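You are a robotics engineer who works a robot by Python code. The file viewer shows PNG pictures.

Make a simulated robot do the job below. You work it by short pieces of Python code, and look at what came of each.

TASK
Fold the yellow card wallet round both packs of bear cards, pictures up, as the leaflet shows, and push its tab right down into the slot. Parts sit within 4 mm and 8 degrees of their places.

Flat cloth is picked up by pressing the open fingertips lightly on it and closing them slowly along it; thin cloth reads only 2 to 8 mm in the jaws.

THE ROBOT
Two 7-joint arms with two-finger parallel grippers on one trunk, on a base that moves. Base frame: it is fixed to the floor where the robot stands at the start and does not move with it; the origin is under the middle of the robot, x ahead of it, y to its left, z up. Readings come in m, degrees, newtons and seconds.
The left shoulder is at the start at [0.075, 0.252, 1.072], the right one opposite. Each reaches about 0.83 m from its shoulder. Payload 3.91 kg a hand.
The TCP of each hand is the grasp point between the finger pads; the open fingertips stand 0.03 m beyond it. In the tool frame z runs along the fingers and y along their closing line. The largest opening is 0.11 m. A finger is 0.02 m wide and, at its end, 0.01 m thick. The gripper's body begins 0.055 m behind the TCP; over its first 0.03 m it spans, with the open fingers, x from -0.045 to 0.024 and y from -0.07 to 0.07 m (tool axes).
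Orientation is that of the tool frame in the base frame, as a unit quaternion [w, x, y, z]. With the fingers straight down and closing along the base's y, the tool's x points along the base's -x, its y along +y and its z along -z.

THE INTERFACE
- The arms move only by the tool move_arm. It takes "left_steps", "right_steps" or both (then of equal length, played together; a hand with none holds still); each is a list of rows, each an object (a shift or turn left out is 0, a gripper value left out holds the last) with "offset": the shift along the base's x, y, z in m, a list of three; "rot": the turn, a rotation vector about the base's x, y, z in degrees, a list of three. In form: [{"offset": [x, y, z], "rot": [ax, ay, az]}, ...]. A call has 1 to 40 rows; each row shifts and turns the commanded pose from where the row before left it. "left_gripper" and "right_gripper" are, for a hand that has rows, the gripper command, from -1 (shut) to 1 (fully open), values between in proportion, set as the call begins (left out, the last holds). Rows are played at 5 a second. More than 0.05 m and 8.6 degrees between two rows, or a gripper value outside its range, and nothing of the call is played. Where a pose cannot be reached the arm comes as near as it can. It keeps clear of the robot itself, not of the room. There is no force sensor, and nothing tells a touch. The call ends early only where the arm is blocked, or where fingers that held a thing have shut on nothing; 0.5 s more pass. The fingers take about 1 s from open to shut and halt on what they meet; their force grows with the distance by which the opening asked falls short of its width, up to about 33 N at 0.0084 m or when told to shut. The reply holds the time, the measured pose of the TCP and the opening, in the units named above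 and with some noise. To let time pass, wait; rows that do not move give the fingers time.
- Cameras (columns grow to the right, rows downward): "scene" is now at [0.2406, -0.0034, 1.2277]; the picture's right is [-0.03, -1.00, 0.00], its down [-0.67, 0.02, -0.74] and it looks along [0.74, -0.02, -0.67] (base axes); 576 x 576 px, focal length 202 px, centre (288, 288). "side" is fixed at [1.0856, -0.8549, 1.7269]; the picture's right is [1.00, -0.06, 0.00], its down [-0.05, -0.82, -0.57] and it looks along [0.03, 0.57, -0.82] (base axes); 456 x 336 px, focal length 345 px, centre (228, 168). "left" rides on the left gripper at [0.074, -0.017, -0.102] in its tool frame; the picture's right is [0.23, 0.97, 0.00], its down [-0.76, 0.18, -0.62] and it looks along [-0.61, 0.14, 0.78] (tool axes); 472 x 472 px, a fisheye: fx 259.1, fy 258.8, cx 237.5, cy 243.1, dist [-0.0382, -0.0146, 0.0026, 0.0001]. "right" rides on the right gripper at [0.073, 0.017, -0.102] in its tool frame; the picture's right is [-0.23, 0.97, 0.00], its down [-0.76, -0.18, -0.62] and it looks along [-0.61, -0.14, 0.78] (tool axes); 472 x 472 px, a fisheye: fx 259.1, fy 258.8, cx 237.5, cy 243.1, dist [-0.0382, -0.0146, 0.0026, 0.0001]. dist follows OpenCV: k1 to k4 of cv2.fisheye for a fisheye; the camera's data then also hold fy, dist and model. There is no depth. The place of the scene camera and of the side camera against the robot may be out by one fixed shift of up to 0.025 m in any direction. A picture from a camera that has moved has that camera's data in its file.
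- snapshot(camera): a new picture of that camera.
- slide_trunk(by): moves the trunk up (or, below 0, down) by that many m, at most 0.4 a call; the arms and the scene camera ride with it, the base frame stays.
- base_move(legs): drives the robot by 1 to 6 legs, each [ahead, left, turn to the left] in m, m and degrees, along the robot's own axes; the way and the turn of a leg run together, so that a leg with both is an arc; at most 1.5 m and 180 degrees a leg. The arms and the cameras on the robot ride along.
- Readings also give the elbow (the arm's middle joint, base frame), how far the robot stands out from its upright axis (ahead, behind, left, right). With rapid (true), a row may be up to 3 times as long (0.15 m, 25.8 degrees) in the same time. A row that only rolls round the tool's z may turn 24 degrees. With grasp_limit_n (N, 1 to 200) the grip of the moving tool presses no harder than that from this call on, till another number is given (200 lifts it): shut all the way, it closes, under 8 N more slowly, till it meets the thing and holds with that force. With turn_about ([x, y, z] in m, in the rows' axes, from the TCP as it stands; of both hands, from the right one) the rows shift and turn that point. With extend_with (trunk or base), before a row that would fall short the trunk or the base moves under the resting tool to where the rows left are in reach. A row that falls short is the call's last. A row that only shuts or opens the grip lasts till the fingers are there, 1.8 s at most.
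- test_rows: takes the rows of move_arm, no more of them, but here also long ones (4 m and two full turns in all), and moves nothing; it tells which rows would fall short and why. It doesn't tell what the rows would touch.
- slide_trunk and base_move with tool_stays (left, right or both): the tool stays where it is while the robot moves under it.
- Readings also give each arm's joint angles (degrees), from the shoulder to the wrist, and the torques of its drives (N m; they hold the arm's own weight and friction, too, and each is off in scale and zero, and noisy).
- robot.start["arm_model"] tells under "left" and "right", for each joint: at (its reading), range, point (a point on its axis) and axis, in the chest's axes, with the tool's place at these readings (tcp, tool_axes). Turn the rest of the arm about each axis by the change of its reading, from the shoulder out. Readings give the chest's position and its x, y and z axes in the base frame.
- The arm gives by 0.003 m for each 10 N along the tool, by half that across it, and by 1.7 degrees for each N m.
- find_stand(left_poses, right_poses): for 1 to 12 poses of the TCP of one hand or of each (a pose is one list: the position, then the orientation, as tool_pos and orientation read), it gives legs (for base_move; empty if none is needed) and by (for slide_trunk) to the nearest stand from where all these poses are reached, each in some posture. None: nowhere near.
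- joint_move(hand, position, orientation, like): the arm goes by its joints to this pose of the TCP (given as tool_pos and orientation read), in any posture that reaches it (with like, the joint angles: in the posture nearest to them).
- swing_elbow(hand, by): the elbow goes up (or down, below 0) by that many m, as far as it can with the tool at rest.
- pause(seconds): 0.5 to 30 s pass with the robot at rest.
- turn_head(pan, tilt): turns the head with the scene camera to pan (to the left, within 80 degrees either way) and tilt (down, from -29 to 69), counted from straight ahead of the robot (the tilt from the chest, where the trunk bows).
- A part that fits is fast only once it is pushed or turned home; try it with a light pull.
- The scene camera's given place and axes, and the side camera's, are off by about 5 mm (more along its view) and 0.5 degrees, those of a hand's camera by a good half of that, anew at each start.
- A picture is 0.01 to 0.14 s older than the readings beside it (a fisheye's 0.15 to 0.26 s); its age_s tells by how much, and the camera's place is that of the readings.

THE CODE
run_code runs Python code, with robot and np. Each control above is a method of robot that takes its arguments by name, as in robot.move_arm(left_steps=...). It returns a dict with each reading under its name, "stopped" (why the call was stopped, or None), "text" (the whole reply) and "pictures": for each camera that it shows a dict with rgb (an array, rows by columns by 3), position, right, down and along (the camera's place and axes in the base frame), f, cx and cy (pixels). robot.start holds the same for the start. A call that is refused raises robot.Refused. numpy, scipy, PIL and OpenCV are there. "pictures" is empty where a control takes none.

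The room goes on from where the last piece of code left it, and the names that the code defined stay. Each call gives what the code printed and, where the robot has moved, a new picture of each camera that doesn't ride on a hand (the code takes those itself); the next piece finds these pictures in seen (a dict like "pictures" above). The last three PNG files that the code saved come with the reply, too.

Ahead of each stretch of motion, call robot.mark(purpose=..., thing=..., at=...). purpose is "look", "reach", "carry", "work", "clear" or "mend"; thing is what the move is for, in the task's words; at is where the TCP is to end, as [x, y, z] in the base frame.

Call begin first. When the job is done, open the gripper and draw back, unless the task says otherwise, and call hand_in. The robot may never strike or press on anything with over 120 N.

Request:
begin()

```text
The code runs in /workdir/runs/start0.
clock: 0.0
left_tool_pos: [0.5264, 0.2668, 1.0519]
left_orientation: [-0.001, 0.0, 1.0, 0.0]
left_gripper_width: 0.1104
left_joint angles: [127.6, 44.3, -68.5, 93.4, -83.7, 115.2, -128.6]
left_joint torques: [15.41, -0.89, 10.41, 0.84, 0.02, 0.01, 0.0]
left_elbow: [0.3304, 0.4612, 1.1114]
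right_tool_pos: [0.3331, -0.1525, 1.0026]
right_orientation: [0.0, -0.001, 1.0, 0.001]
right_gripper_width: 0.1099
right_joint angles: [114.7, 35.6, -55.5, 134.9, -71.7, 115.2, -78.3]
right_joint torques: [18.9, -0.28, 5.76, -0.93, -0.07, -0.18, -0.12]
right_elbow: [0.3575, -0.4267, 1.0547]
trunk travel left (down, up): [-0.335, 0.179]
robot x, y, heading: [-0.0009, -0.0001, -0.2]
stands out: [0.579, 0.31, 0.542, 0.502]
chest position: [0.0597, 0.001, 1.0825]
chest axes: [[0.8511, 0.0, -0.525], [0.0, 1.0, 0.0], [0.525, 0.0, 0.8511]]
head pan, tilt: [-1.9, 42.3]
at 0 s; pictures: scene, side
```

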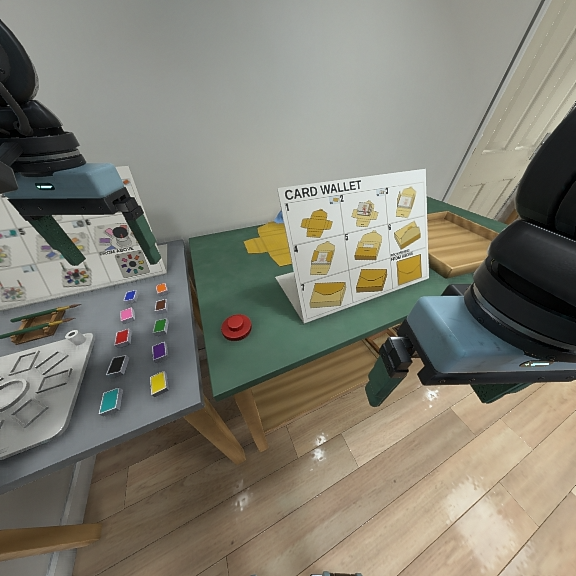

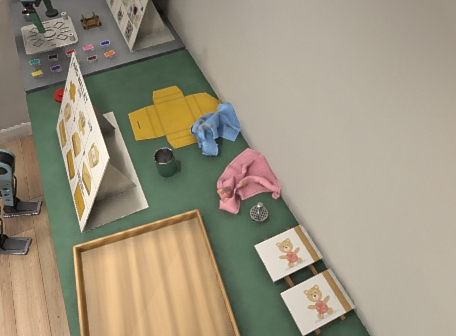

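```python
from PIL import Image
import cv2, os
print(robot.start.keys())
print(robot.start['text'])
print(robot.start['arm_model'])
def save(p,name,box=None,scale=2):
    a=p['rgb'] if isinstance(p,dict) else p
    im=Image.fromarray(np.asarray(a).astype(np.uint8))
    if box: im=im.crop(box)
    im=im.resize((int(im.width*scale),int(im.height*scale)),Image.LANCZOS)
    im.save(name)
P=robot.start['pictures']
for k,v in P.items(): print(k,{kk:vv for kk,vv in v.items() if kk!='rgb'})
save(P['scene'],'a.png',(265,160,445,330),6)
save(P['side'],'b.png',None,3)
```

```text
dict_keys(['stopped', 'text', 'clock', 'left_tool_pos', 'left_orientation', 'left_gripper_width', 'left_joint angles', 'left_joint torques', 'left_elbow', 'right_tool_pos', 'right_orientation', 'right_gripper_width', 'right_joint angles', 'right_joint torques', 'right_elbow', 'trunk travel left (down, up)', 'robot x, y, heading', 'stands out', 'chest position', 'chest axes', 'head pan, tilt', 'pictures', 'arm_model'])
clock: 0.0
left_tool_pos: [0.5264, 0.2668, 1.0519]
left_orientation: [-0.001, 0.0, 1.0, 0.0]
left_gripper_width: 0.1104
left_joint angles: [127.6, 44.3, -68.5, 93.4, -83.7, 115.2, -128.6]
left_joint torques: [15.41, -0.89, 10.41, 0.84, 0.02, 0.01, 0.0]
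left_elbow: [0.3304, 0.4612, 1.1114]
right_tool_pos: [0.3331, -0.1525, 1.0026]
right_orientation: [0.0, -0.001, 1.0, 0.001]
right_gripper_width: 0.1099
right_joint angles: [114.7, 35.6, -55.5, 134.9, -71.7, 115.2, -78.3]
right_joint torques: [18.9, -0.28, 5.76, -0.93, -0.07, -0.18, -0.12]
right_elbow: [0.3575, -0.4267, 1.0547]
trunk travel left (down, up): [-0.335, 0.179]
robot x, y, heading: [-0.0009, -0.0001, -0.2]
stands out: [0.579, 0.31, 0.542, 0.502]
chest position: [0.0597, 0.001, 1.0825]
chest axes: [[0.8511, 0.0, -0.525], [0.0, 1.0, 0.0], [0.525, 0.0, 0.8511]]
head pan, tilt: [-1.9, 42.3]
{'left': {'at': [127.56, 44.32, -68.55, 93.44, -83.72, 115.16, -128.64], 'range': [[-66.0, 170.0], [-23.0, 147.0], [-147.0, 147.0], [2.0, 144.0], [-164.0, 164.0], [-115.0, 115.0], [-172.0, 172.0]], 'point': [[0.02, 0.182, 0.0], [0.02, 0.252, 0.0], [0.0766, 0.3218, 0.0435], [0.2175, 0.4645, 0.1657], [0.2604, 0.4148, 0.2448], [0.3143, 0.2672, 0.3824], [0.3432, 0.2672, 0.3356]], 'axis': [[0.0, -1.0, 0.0], [-0.6096, 0.0, 0.7927], [-0.5672, -0.6987, -0.4361], [0.7699, -0.2617, -0.5821], [-0.258, 0.7066, -0.6589], [0.6645, 0.6248, 0.4099], [-0.5251, 0.0001, 0.851]], 'slides': [False, False, False, False, False, False, False], 'tcp': [0.4141, 0.2672, 0.2207], 'tool_axes': [[-0.851, -0.0005, -0.5251], [-0.0004, 1.0, -0.0004], [0.5251, -0.0001, -0.851]]}, 'right': {'at': [114.67, 35.62, -55.49, 134.93, -71.66, 115.16, -78.27], 'range': [[-66.0, 170.0], [-23.0, 147.0], [-147.0, 147.0], [2.0, 144.0], [-164.0, 164.0], [-115.0, 115.0], [-172.0, 172.0]], 'point': [[0.02, -0.182, 0.0], [0.02, -0.252, 0.0], [0.0938, -0.3101, 0.0339], [0.2718, -0.4257, 0.1344], [0.2544, -0.3368, 0.1829], [0.1749, -0.1519, 0.2386], [0.2038, -0.1518, 0.1919]], 'axis': [[0.0, -1.0, 0.0], [0.4173, 0.0, -0.9088], [0.7387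, -0.5824, 0.3393], [-0.6437, -0.4606, 0.6111], [-0.3804, 0.8855, 0.2667], [-0.8328, -0.2026, -0.5152], [0.5257, 0.0019, -0.8506]], 'slides': [False, False, False, False, False, False, False], 'tcp': [0.2748, -0.1515, 0.077], 'tool_axes': [[-0.8506, 0.0006, -0.5257], [-0.0004, 1.0, 0.0019], [0.5257, 0.0019, -0.8506]]}}
scene {'position': array([ 0.2406, -0.0034,  1.2277]), 'right': array([-0.0325, -0.9995,  0.    ]), 'down': array([-0.6721,  0.0218, -0.7402]), 'along': array([ 0.7398, -0.024 , -0.6724]), 'f': 201.7, 'cx': 288.0, 'cy': 288.0, 'age_s': 0.118}
right {'position': array([ 0.2599, -0.134 ,  1.1067]), 'right': array([0.2283, 0.9736, 0.0016]), 'down': array([ 0.7611, -0.1796,  0.6231]), 'along': array([ 0.607 , -0.141 , -0.7821]), 'f': 259.1, 'cx': 237.5, 'cy': 243.1, 'fy': 258.8, 'dist': array([-0.0382, -0.0146,  0.0026,  0.0001]), 'model': 'fisheye', 'age_s': 0.196}
left {'position': array([0.4521, 0.2501, 1.1558]), 'right': array([-0.2274,  0.9738,  0.0013]), 'down': array([0.7614, 0.1769, 0.6236]), 'along': array([ 0.6071,  0.1428, -0.7817]), 'f': 259.1, 'cx': 237.5, 'cy': 243.1, 'fy': 258.8, 'dist': array([-0.0382, -0.0146,  0.0026,  0.0001]), 'model': 'fisheye', 'age_s': 0.204}
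side {'position': array([ 1.0856, -0.8549,  1.7269]), 'right': array([ 0.9985, -0.0554,  0.    ]), 'down': array([-0.0455, -0.8192, -0.5716]), 'along': array([ 0.0317,  0.5708, -0.8205]), 'f': 344.8, 'cx': 228.0, 'cy': 168.0, 'age_s': 0.088}
at 0 s; pictures: a.png, b.png
```

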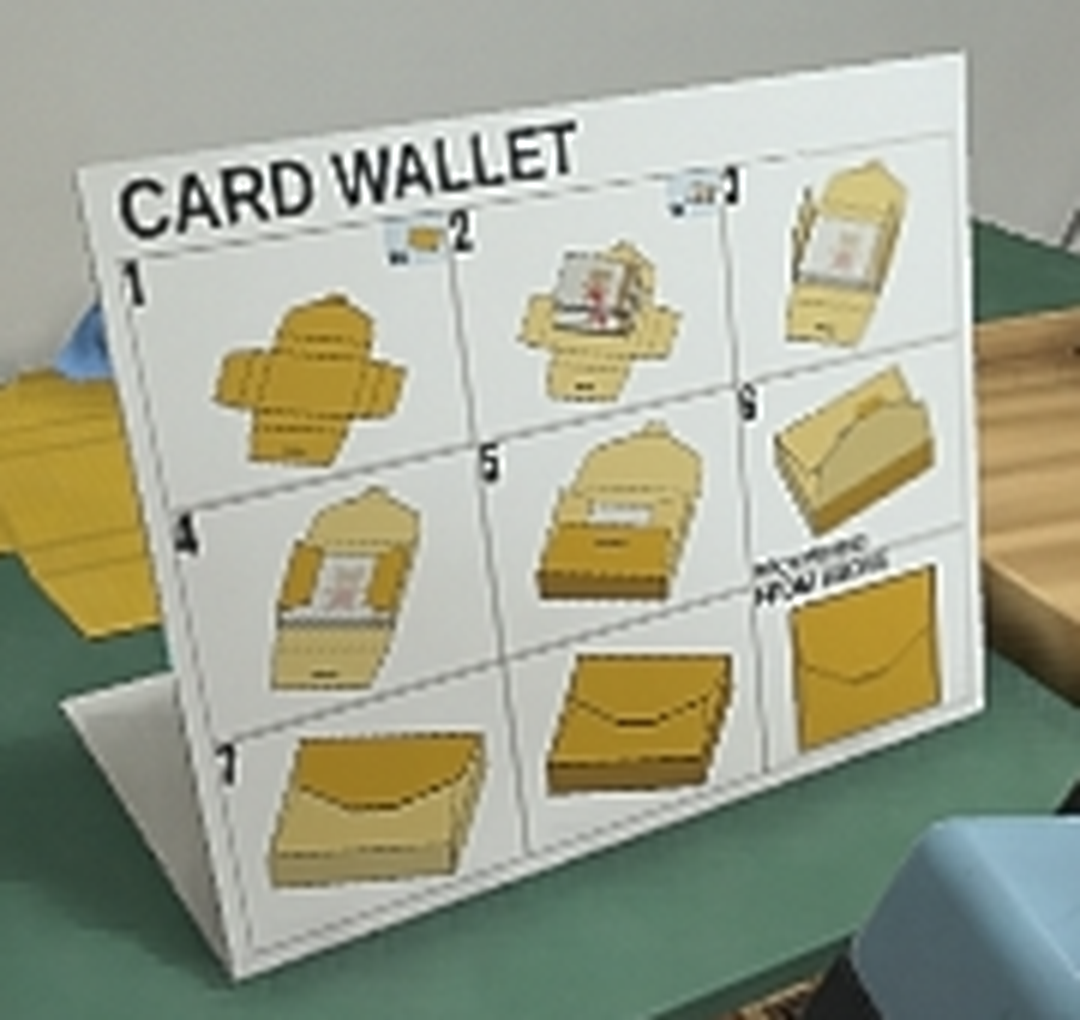

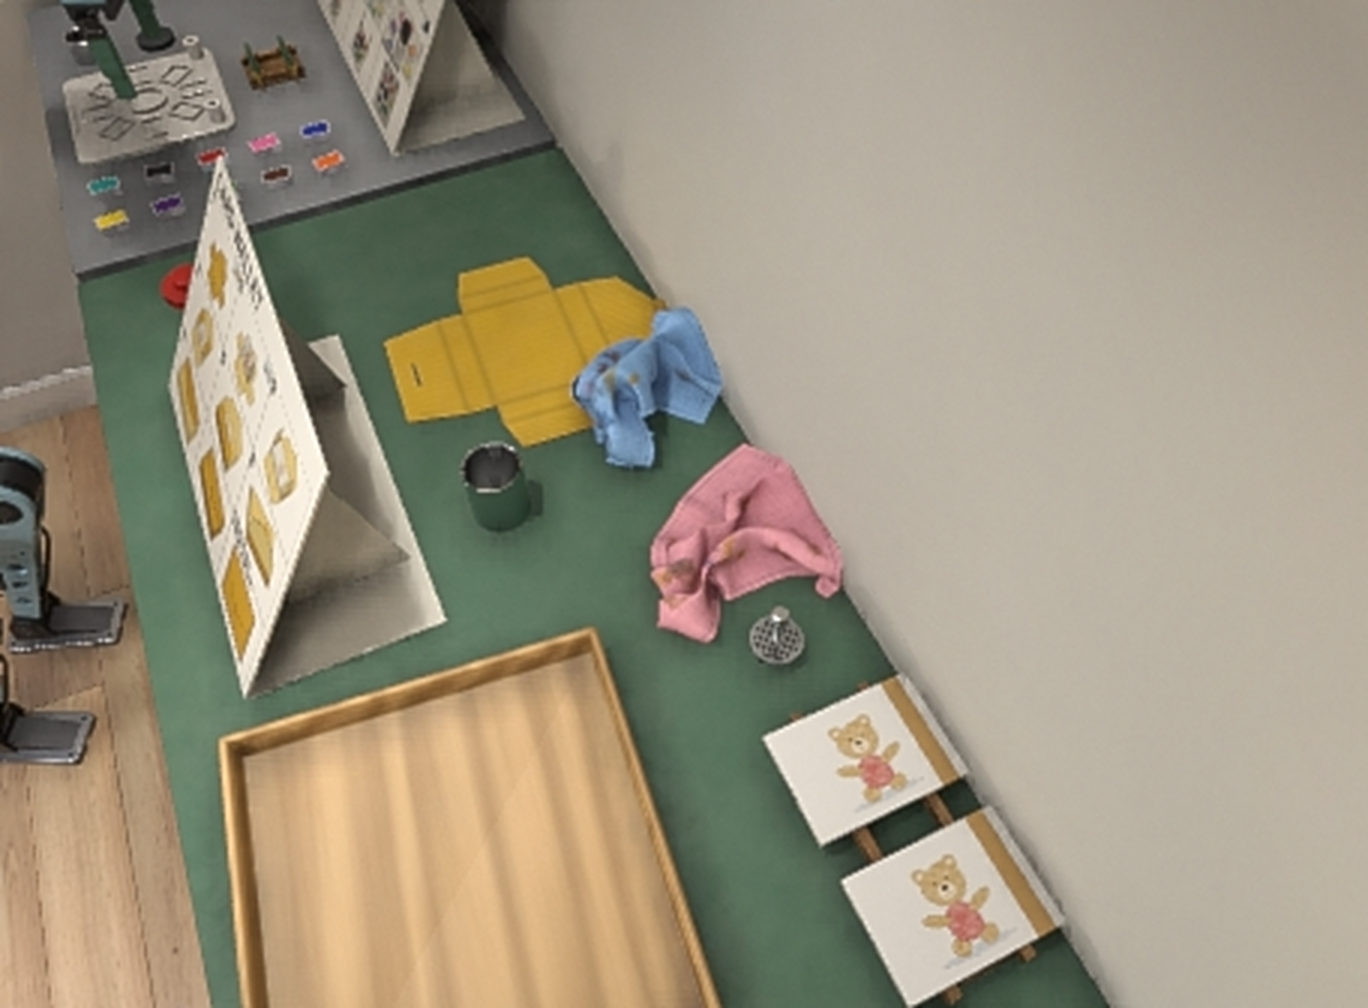

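```python
L=robot.snapshot(camera='left'); R=robot.snapshot(camera='right')
print(L.keys(), L['pictures'].keys())
save(L['pictures']['left'],'a.png',None,2.2)
save(R['pictures']['right'],'b.png',None,2.2)
save(P['scene'],'c.png',None,2)
print([m for m in dir(robot) if not m.startswith('_')])
```

```text
dict_keys(['stopped', 'text', 'taken', 'pictures']) dict_keys(['left'])
['Refused', 'start']
at 0 s; pictures: a.png, b.png, c.png
```

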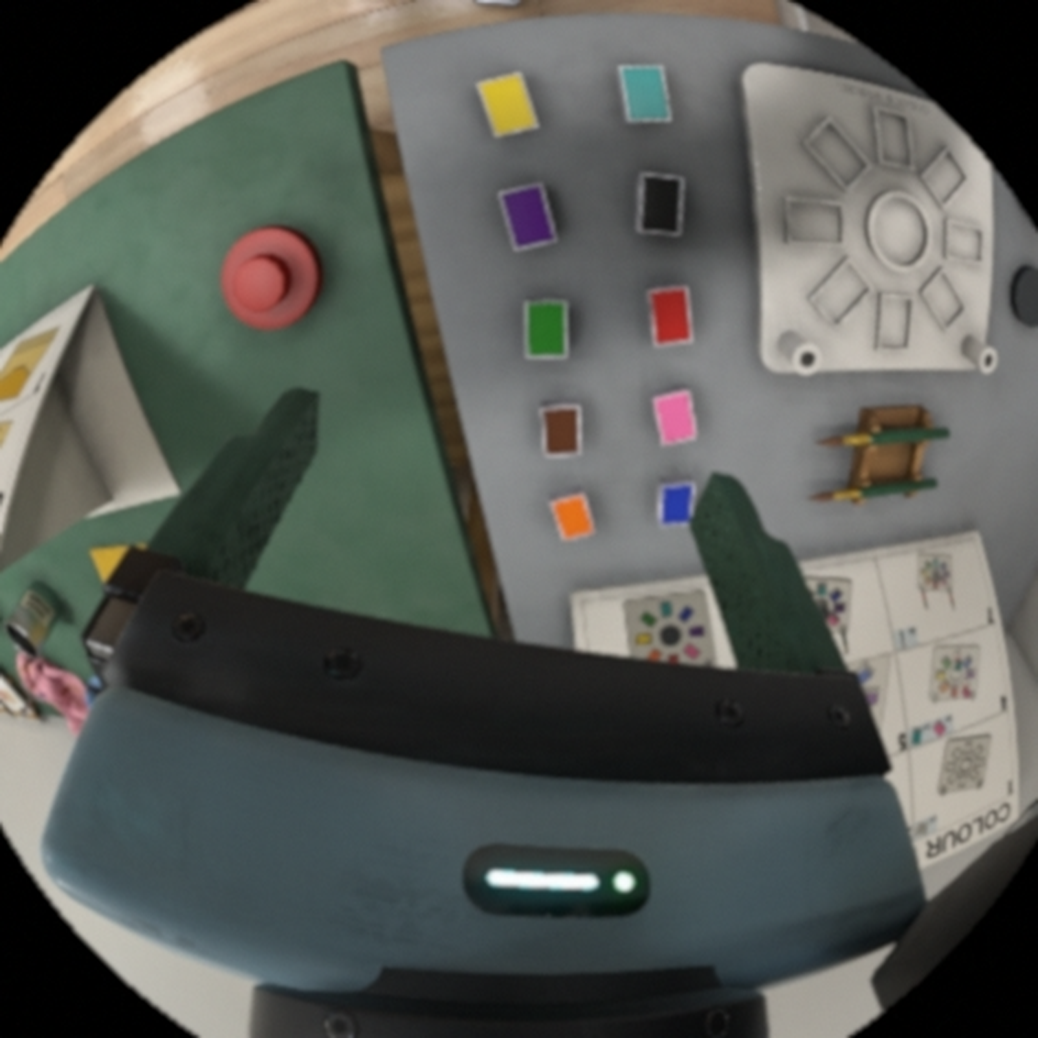

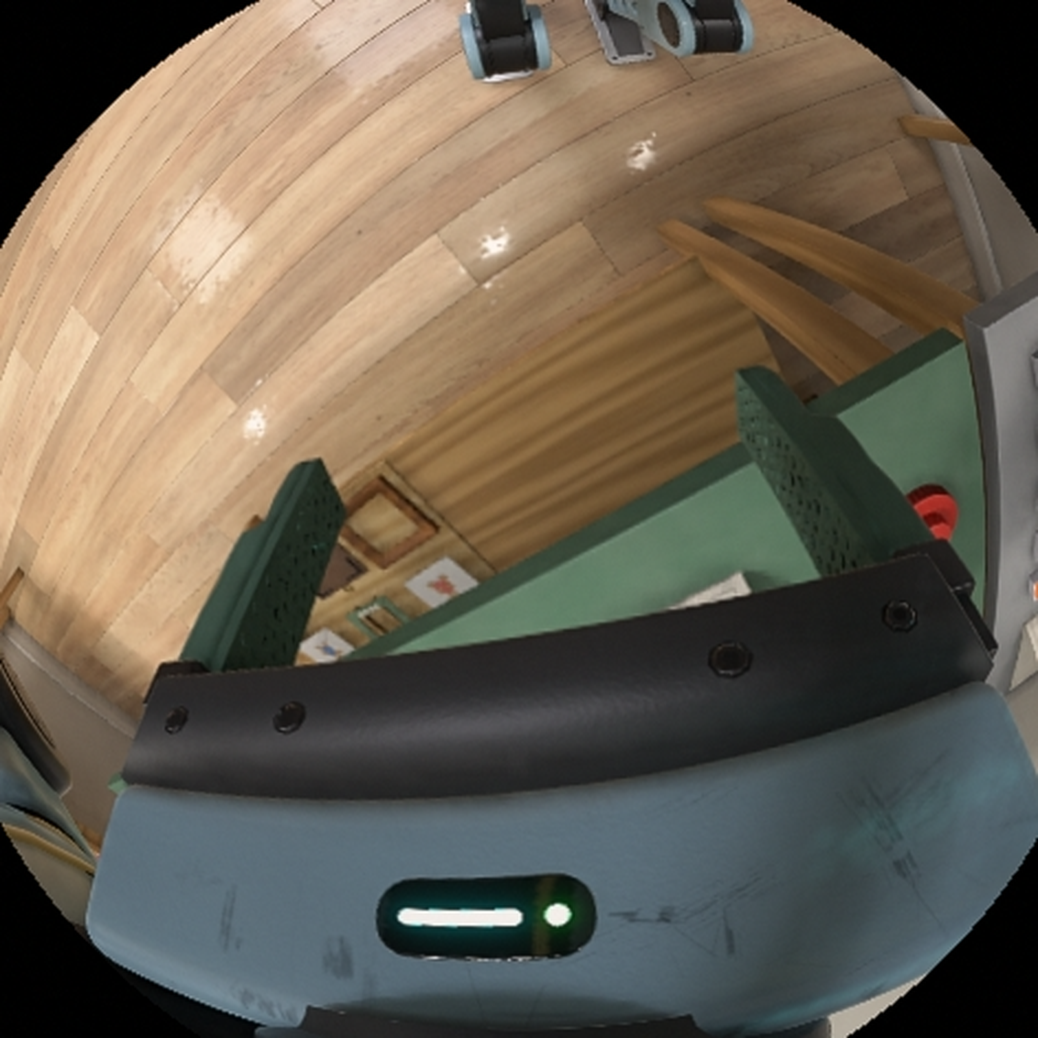

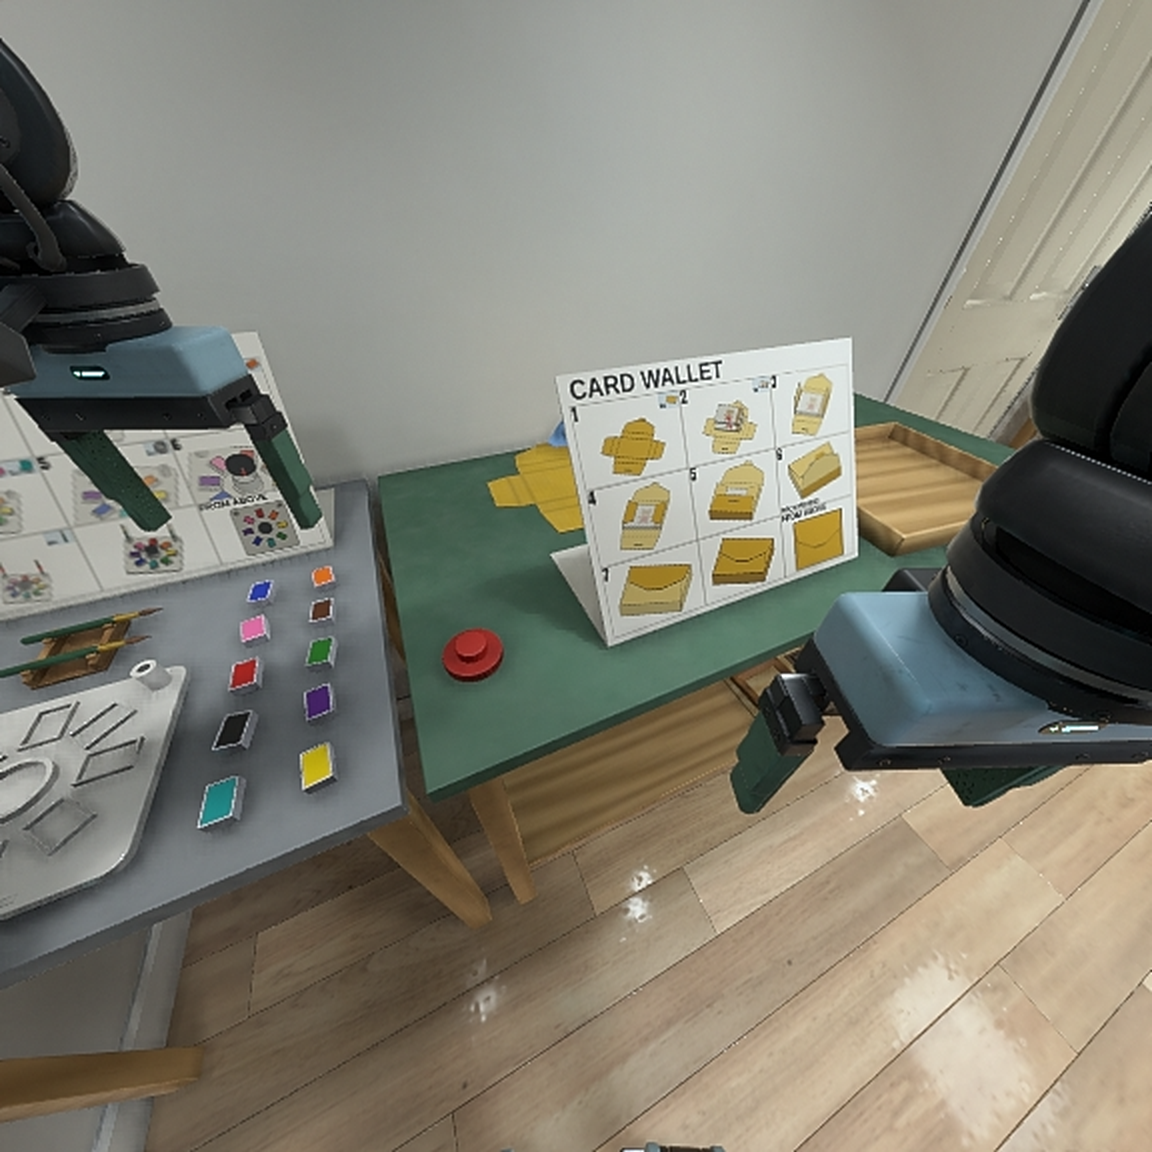

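```python
from scipy.spatial.transform import Rotation as Rot
np.set_printoptions(precision=4,suppress=True,linewidth=150)
def camR(p): return np.array([p['right'],p['down'],p['along']],float).T
def ray(p,u,v):
    if p.get('model')=='fisheye':
        K=np.array([[p['f'],0,p['cx']],[0,p['fy'],p['cy']],[0,0,1.]])
        xd=(u-p['cx'])/p['f']; yd=(v-p['cy'])/p['fy']; td=np.hypot(xd,yd); k=p['dist']; t=td
        for i in range(20):
            t=t-(t*(1+k[0]*t**2+k[1]*t**4+k[2]*t**6+k[3]*t**8)-td)/(1+3*k[0]*t**2+5*k[1]*t**4+7*k[2]*t**6+9*k[3]*t**8)
        d=np.array([np.sin(t)*xd/max(td,1e-9),np.sin(t)*yd/max(td,1e-9),np.cos(t)])
    else:
        d=np.array([(u-p['cx'])/p['f'],(v-p['cy'])/p['f'],1.])
    d=camR(p)@d
    return np.array(p['position'],float),d/np.linalg.norm(d)
def proj(p,X):
    X=np.asarray(X,float); q=(X-np.array(p['position']))@camR(p)
    if p.get('model')=='fisheye':
        r=np.hypot(q[...,0],q[...,1]); t=np.arctan2(r,q[...,2]); k=p['dist']
        td=t*(1+k[0]*t**2+k[1]*t**4+k[2]*t**6+k[3]*t**8)
        return np.stack([p['cx']+p['f']*td*q[...,0]/np.maximum(r,1e-9),p['cy']+p['fy']*td*q[...,1]/np.maximum(r,1e-9)],-1)
    z=np.where(q[...,2]>1e-3,q[...,2],1e-3)
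    return np.stack([p['cx']+p['f']*q[...,0]/z,p['cy']+p['f']*q[...,1]/z],-1)
def onz(p,u,v,z):
    o,d=ray(p,u,v); return o+d*(z-o[2])/d[2]
def tri(obs):
    A=np.zeros((3,3));b=np.zeros(3);rs=[]
    for p,u,v in obs:
        o,d=ray(p,u,v);M=np.eye(3)-np.outer(d,d);A+=M;b+=M@o;rs.append((o,M))
    X=np.linalg.solve(A,b)
    return X,np.array([np.linalg.norm(M@(X-o)) for o,M in rs])
S0=P['scene'];D0=P['side'];L0=L['pictures']['left'];R0=R['pictures']['right']
pts={'tbl far-left':[(S0,379/2,477/2),(D0,560/3,150/3)],
'tbl near-left':[(S0,429/2,794/2),(L0,347/2.2,62/2.2),(R0,963/2.2,343/2.2)],
'leaf TL':[(S0,556/2,375/2),(D0,220/3,156/3)],
'leaf TR':[(S0,851/2,337/2),(D0,328/3,474/3)],
'leaf BR':[(S0,858/2,556/2),(D0,245/3,696/3)],
'leaf BL':[(S0,609/2,646/2),(L0,93/2.2,286/2.2),(R0,743/2.2,572/2.2)],
'leaf base back L':[(S0,550/2,554/2),(D0,338/3,336/3),(L0,179/2.2,492/2.2)],
'tray NL':[(S0,895/2,536/2),(D0,220/3,738/3)],
'tray FL':[(S0,893/2,422/2),(D0,595/3,628/3)],
'blank a':[(S0,559/2,532/2),(D0,385/3,343/3),(L0,90/2.2,549/2.2)],
'blank b':[(S0,487/2,483/2),(D0,528/3,257/3)],
'blank c':[(S0,497/2,505/2),(D0,459/3,272/3)],
'red':[(S0,471/2,641/2),(L0,260/2.2,285/2.2)],
}
for k,o in pts.items(): print(k,*tri(o))
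def ortho(p,z,o,ex,ey,xr,yr,res):
    # image: columns along ex, rows along -ey
    xs=np.arange(xr[0],xr[1],res); ys=np.arange(yr[1],yr[0],-res)
    X=np.array(o)[None,None,:2]+xs[None,:,None]*np.array(ex)[None,None,:2]+ys[:,None,None]*np.array(ey)[None,None,:2]
    X=np.concatenate([X,np.full(X.shape[:2]+(1,),z)],-1)
    uv=proj(p,X).astype(np.float32)
    return cv2.remap(np.ascontiguousarray(p['rgb']).astype(np.uint8),uv[...,0]-0.5,uv[...,1]-0.5,cv2.INTER_CUBIC)
```

```text
tbl far-left [0.9821 0.3671 0.8342] [0.002 0.002]
tbl near-left [0.395  0.1357 0.8134] [0.0048 0.0058 0.0049]
leaf TL [0.6887 0.0046 1.1037] [0.0029 0.0029]
leaf TR [ 0.8427 -0.385   1.1041] [0.0054 0.0054]
leaf BR [ 0.6993 -0.4374  0.8429] [0.0061 0.0061]
leaf BL [ 0.5531 -0.0462  0.8232] [0.0086 0.0034 0.0078]
leaf base back L [0.725  0.0279 0.8329] [0.0069 0.0034 0.0056]
tray NL [ 0.7023 -0.4862  0.8735] [0.0001 0.0001]
tray FL [ 0.9801 -0.5229  0.9796] [0.0836 0.0836]
blank a [ 0.7694 -0.0156  0.8656] [0.0285 0.0217 0.0333]
blank b [0.9449 0.1478 0.8382] [0.0027 0.0027]
blank c [0.8611 0.1195 0.8419] [0.0039 0.0039]
red [0.5476 0.1132 0.8452] [0.0021 0.0021]
at 0 s; pictures: none, as the robot has not moved
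```

```python
a=np.radians(21.0); eu=np.array([np.cos(a),np.sin(a),0]); ev=np.array([-np.sin(a),np.cos(a),0])
def grid(im,xr,yr,res,step=0.1,flipx=True):
    im=im.copy()
    for x in np.arange(np.ceil(xr[0]/step)*step,xr[1],step):
        c=int(round((x-xr[0])/res)); cv2.line(im,(c,0),(c,8),(255,0,0),1)
        cv2.putText(im,('%.2f'%(-x if flipx else x)),(c-15,20),cv2.FONT_HERSHEY_SIMPLEX,0.4,(255,0,0),1)
        for y in np.arange(np.ceil(yr[0]/step)*step,yr[1],step):
            r=int(round((yr[1]-y)/res)); cv2.drawMarker(im,(c,r),(255,0,0),cv2.MARKER_CROSS,5,1)
    for y in np.arange(np.ceil(yr[0]/step)*step,yr[1],step):
        r=int(round((yr[1]-y)/res)); cv2.putText(im,'%.2f'%y,(2,r+4),cv2.FONT_HERSHEY_SIMPLEX,0.4,(255,0,0),1)
    return im
xr=(-0.1,1.4);yr=(0.3,1.2)
im=ortho(D0,0.835,[0,0],-ev,eu,xr,yr,0.001); save(grid(im,xr,yr,0.001),'a.png',None,1)
im=ortho(S0,0.83,[0,0],-ev,eu,(-0.1,1.9),yr,0.0015); save(grid(im,(-0.1,1.9),yr,0.0015),'b.png',None,1)
save(D0,'c.png',(115,70,255,185),9)
```

```text
at 0 s; pictures: a.png, b.png, c.png
```

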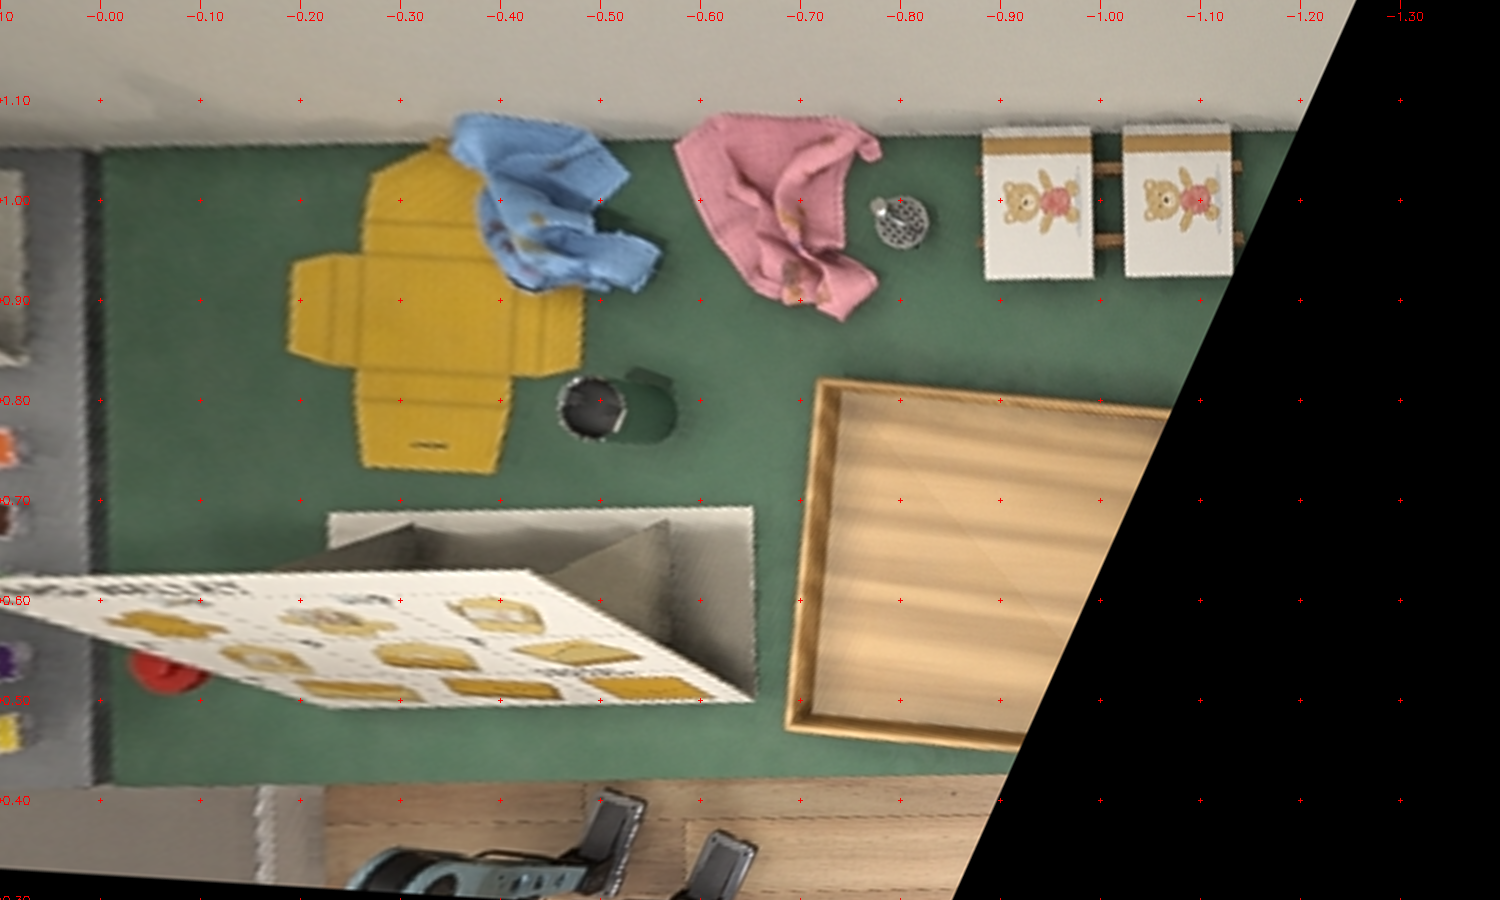

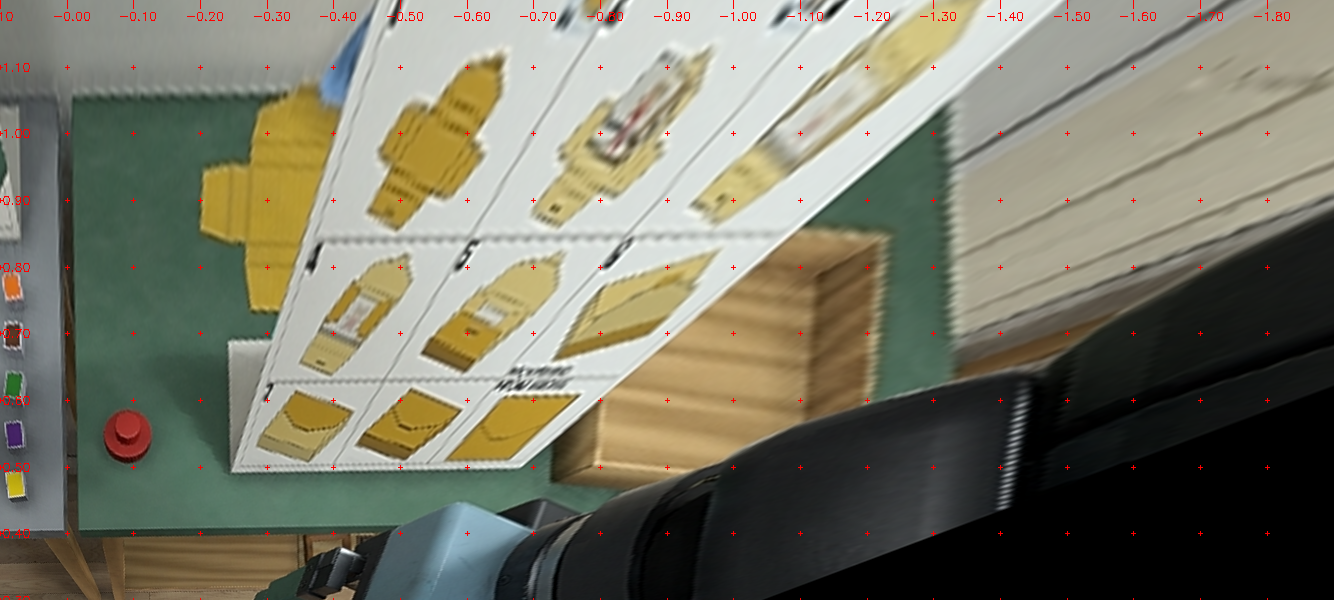

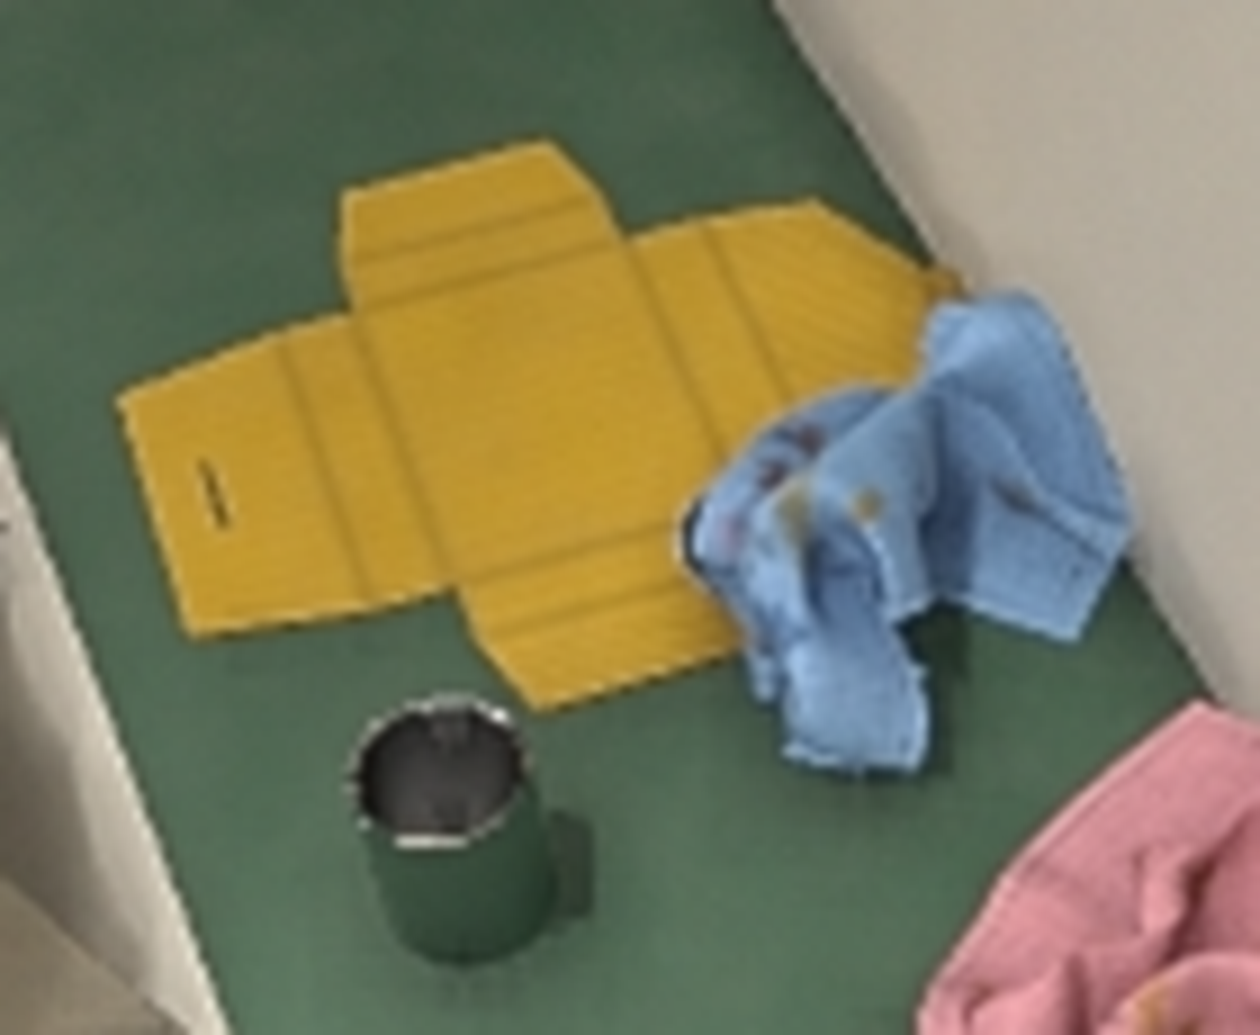

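```python
def snap(cam,n=1):
    ps=[robot.snapshot(camera=cam)['pictures'][cam] for i in range(n)]
    p=dict(ps[-1]); p['rgb']=np.clip(np.mean([q['rgb'].astype(float) for q in ps],0)+0.5,0,255).astype(np.uint8)
    for k in ['position','right','down','along']: p[k]=np.mean([q[k] for q in ps],0)
    return p
S0=snap('scene',8); D0=snap('side',8)
save(S0,'a.png',(275,180,435,290),9)
save(S0,'b.png',(230,200,310,280),12)
save(D0,'c.png',(200,130,380,336),5)
for nm,uv in {'Lfoot':(122/3,620/3),'Rfoot':(90/3,735/3)}.items(): print(nm,onz(D0,*uv,0.02))
print(tri([(S0,535/2,863/2),(R0,693/2.2,258/2.2)]))
print(tri([(S0,527/2,902/2),(R0,662/2.2,225/2.2)]))
print(tri([(D0,45/3,470/3),(R0,700/2.2,50/2.2)]))
```

```text
Lfoot [0.0901 0.1273 0.02  ]
Rfoot [ 0.0921 -0.0994  0.02  ]
(array([0.438 , 0.0658, 0.3361]), array([0.0003, 0.0003]))
(array([ 0.4459,  0.1128, -0.0562]), array([0.0025, 0.0025]))
(array([0.164 , 0.1073, 0.4778]), array([0.0248, 0.0248]))
at 0 s; pictures: a.png, b.png, c.png
```

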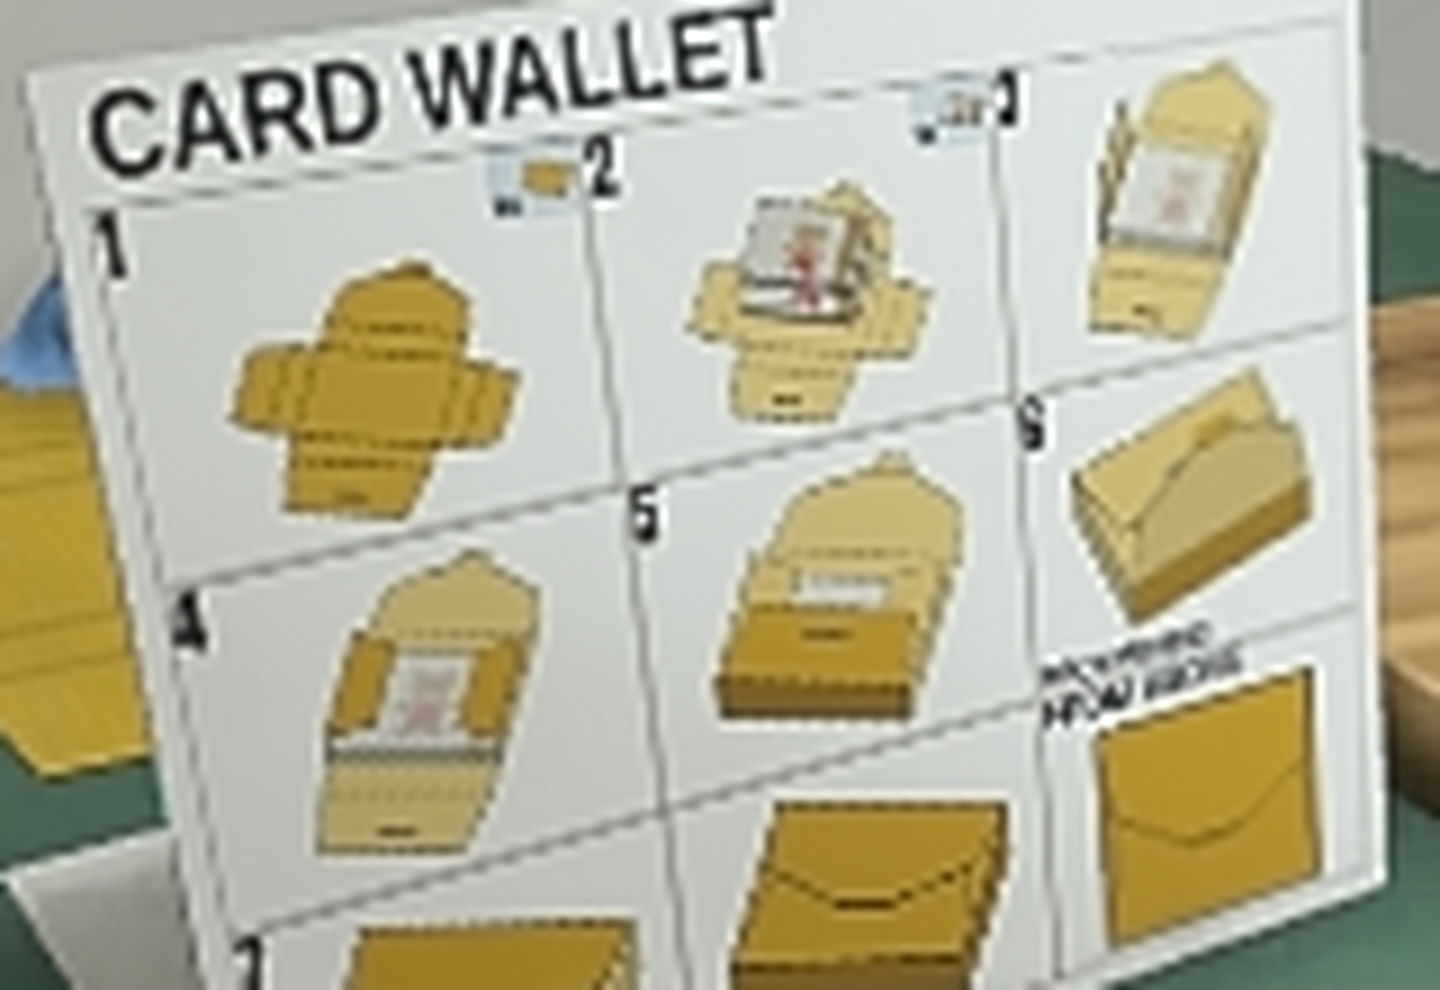

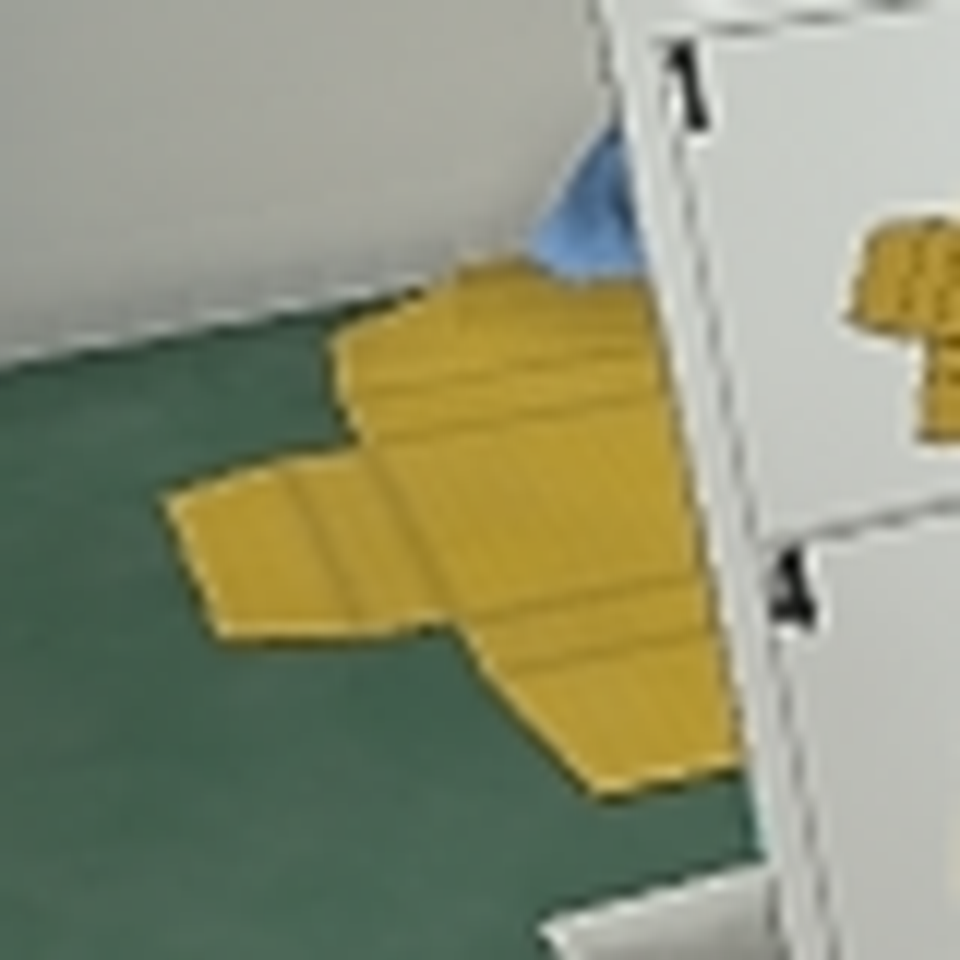

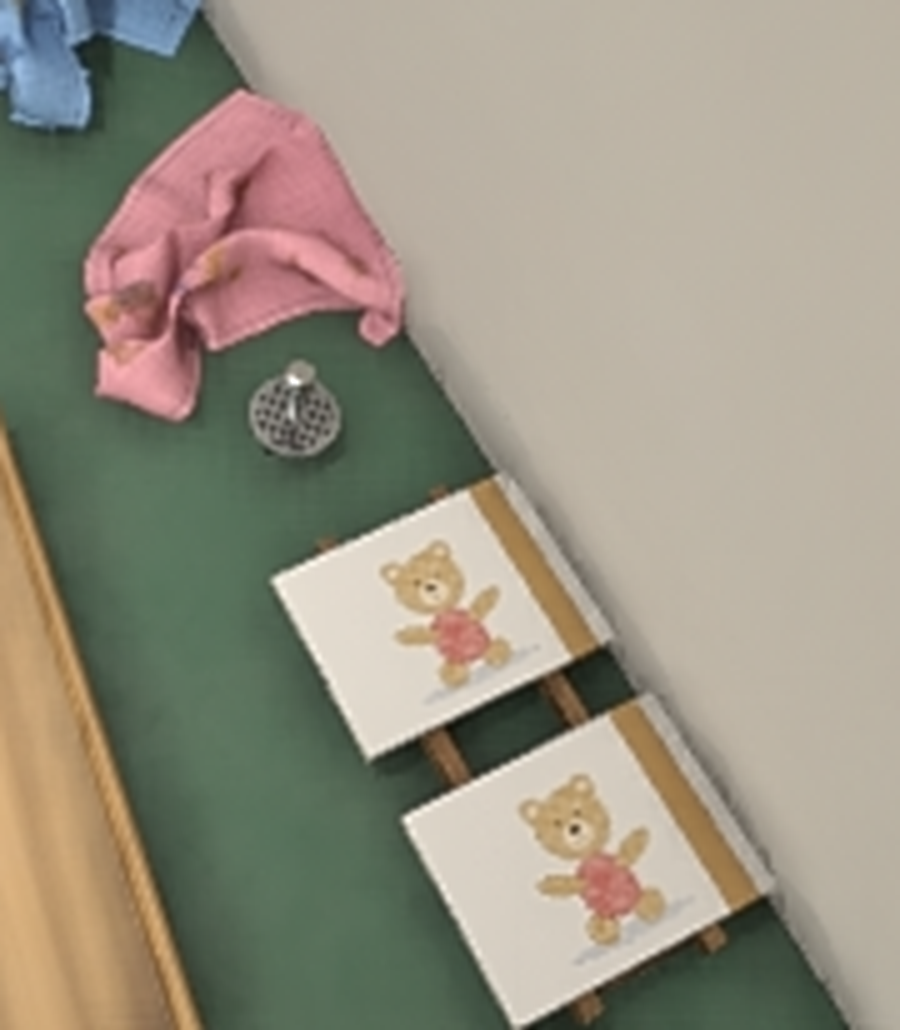

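```python
A0=np.radians(21.6); eu=np.array([np.cos(A0),np.sin(A0),0]); ev=np.array([-np.sin(A0),np.cos(A0),0]); ez=np.array([0,0,1.])
RT=np.array([eu,ev,ez]).T
def W(t): return np.asarray(t,float)@RT.T
def T(w): return np.asarray(w,float)@RT
def q2R(q): return Rot.from_quat([q[1],q[2],q[3],q[0]]).as_matrix()
def R2q(R):
    q=Rot.from_matrix(R).as_quat(); return [float(q[3]),float(q[0]),float(q[1]),float(q[2])]
Rdown=np.array([[-1,0,0],[0,1,0],[0,0,-1.]])
def Rz(d): return Rot.from_euler('z',d,degrees=True).as_matrix()
def Ry(d): return Rot.from_euler('y',d,degrees=True).as_matrix()
def Rx(d): return Rot.from_euler('x',d,degrees=True).as_matrix()
def ori(yaw,tilt,roll=0):  # table frame: fingers lean toward heading yaw by tilt; roll about the tool's z
    return Rz(yaw)@Ry(-tilt)@Rdown@Rz(roll)
def pose(t,Rt): return [float(x) for x in W(t)]+R2q(RT@Rt)
for nm,kw in {
 'L down':dict(left_poses=[pose([0.885,-0.335,0.87],ori(0,0))]),
 'R down':dict(right_poses=[pose([0.885,-0.335,0.87],ori(0,0))]),
 'L far down':dict(left_poses=[pose([1.0,-0.335,0.87],ori(0,0))]),
 'R far down':dict(right_poses=[pose([1.0,-0.335,0.87],ori(0,0))]),
 'R far 30':dict(right_poses=[pose([1.0,-0.335,0.87],ori(0,30))]),
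 'R far 45':dict(right_poses=[pose([1.0,-0.335,0.87],ori(0,45))]),
 'R pack 45':dict(right_poses=[pose([0.97,-0.95,0.87],ori(0,45))]),
 'R pack 20':dict(right_poses=[pose([0.97,-0.95,0.87],ori(0,20))]),
 }.items():
    try:
        r=robot.find_stand(**kw); print(nm,{k:v for k,v in r.items() if k not in('pictures',)})
    except Exception as e: print(nm,e)
```

```text
L down {'stopped': None, 'text': 'legs: [[0.375, -0.225, 0.0]]\nby: 0.0', 'legs': [[0.375, -0.225, 0.0]], 'by': 0.0}
R down {'stopped': None, 'text': 'legs: [[0.225, -0.15, 0.0], [0.0, 0.0, 60.0]]\nby: 0.0', 'legs': [[0.225, -0.15, 0.0], [0.0, 0.0, 60.0]], 'by': 0.0}
L far down {'stopped': None, 'text': 'legs: [[0.375, -0.3, 0.0], [0.0, 0.0, -30.0]]\nby: 0.0', 'legs': [[0.375, -0.3, 0.0], [0.0, 0.0, -30.0]], 'by': 0.0}
R far down {'stopped': None, 'text': 'legs: [[0.375, -0.225, 0.0], [0.0, 0.0, 90.0]]\nby: 0.1', 'legs': [[0.375, -0.225, 0.0], [0.0, 0.0, 90.0]], 'by': 0.1}
R far 30 {'stopped': None, 'text': 'legs: [[0.3, -0.225, 0.0], [0.0, 0.0, 60.0]]\nby: 0.0', 'legs': [[0.3, -0.225, 0.0], [0.0, 0.0, 60.0]], 'by': 0.0}
R far 45 {'stopped': None, 'text': 'legs: [[0.15, 0.0, 0.0], [0.0, 0.0, 60.0]]\nby: -0.1', 'legs': [[0.15, 0.0, 0.0], [0.0, 0.0, 60.0]], 'by': -0.1}
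R pack 45 {'stopped': None, 'text': 'legs: [[0.45, -0.3, 0.0], [0.0, 0.0, 30.0]]\nby: 0.0', 'legs': [[0.45, -0.3, 0.0], [0.0, 0.0, 30.0]], 'by': 0.0}
R pack 20 {'stopped': None, 'text': 'legs: [[0.525, -0.525, 0.0], [0.0, 0.0, 30.0]]\nby: 0.0', 'legs': [[0.525, -0.525, 0.0], [0.0, 0.0, 30.0]], 'by': 0.0}
at 0 s; pictures: scene, side
```

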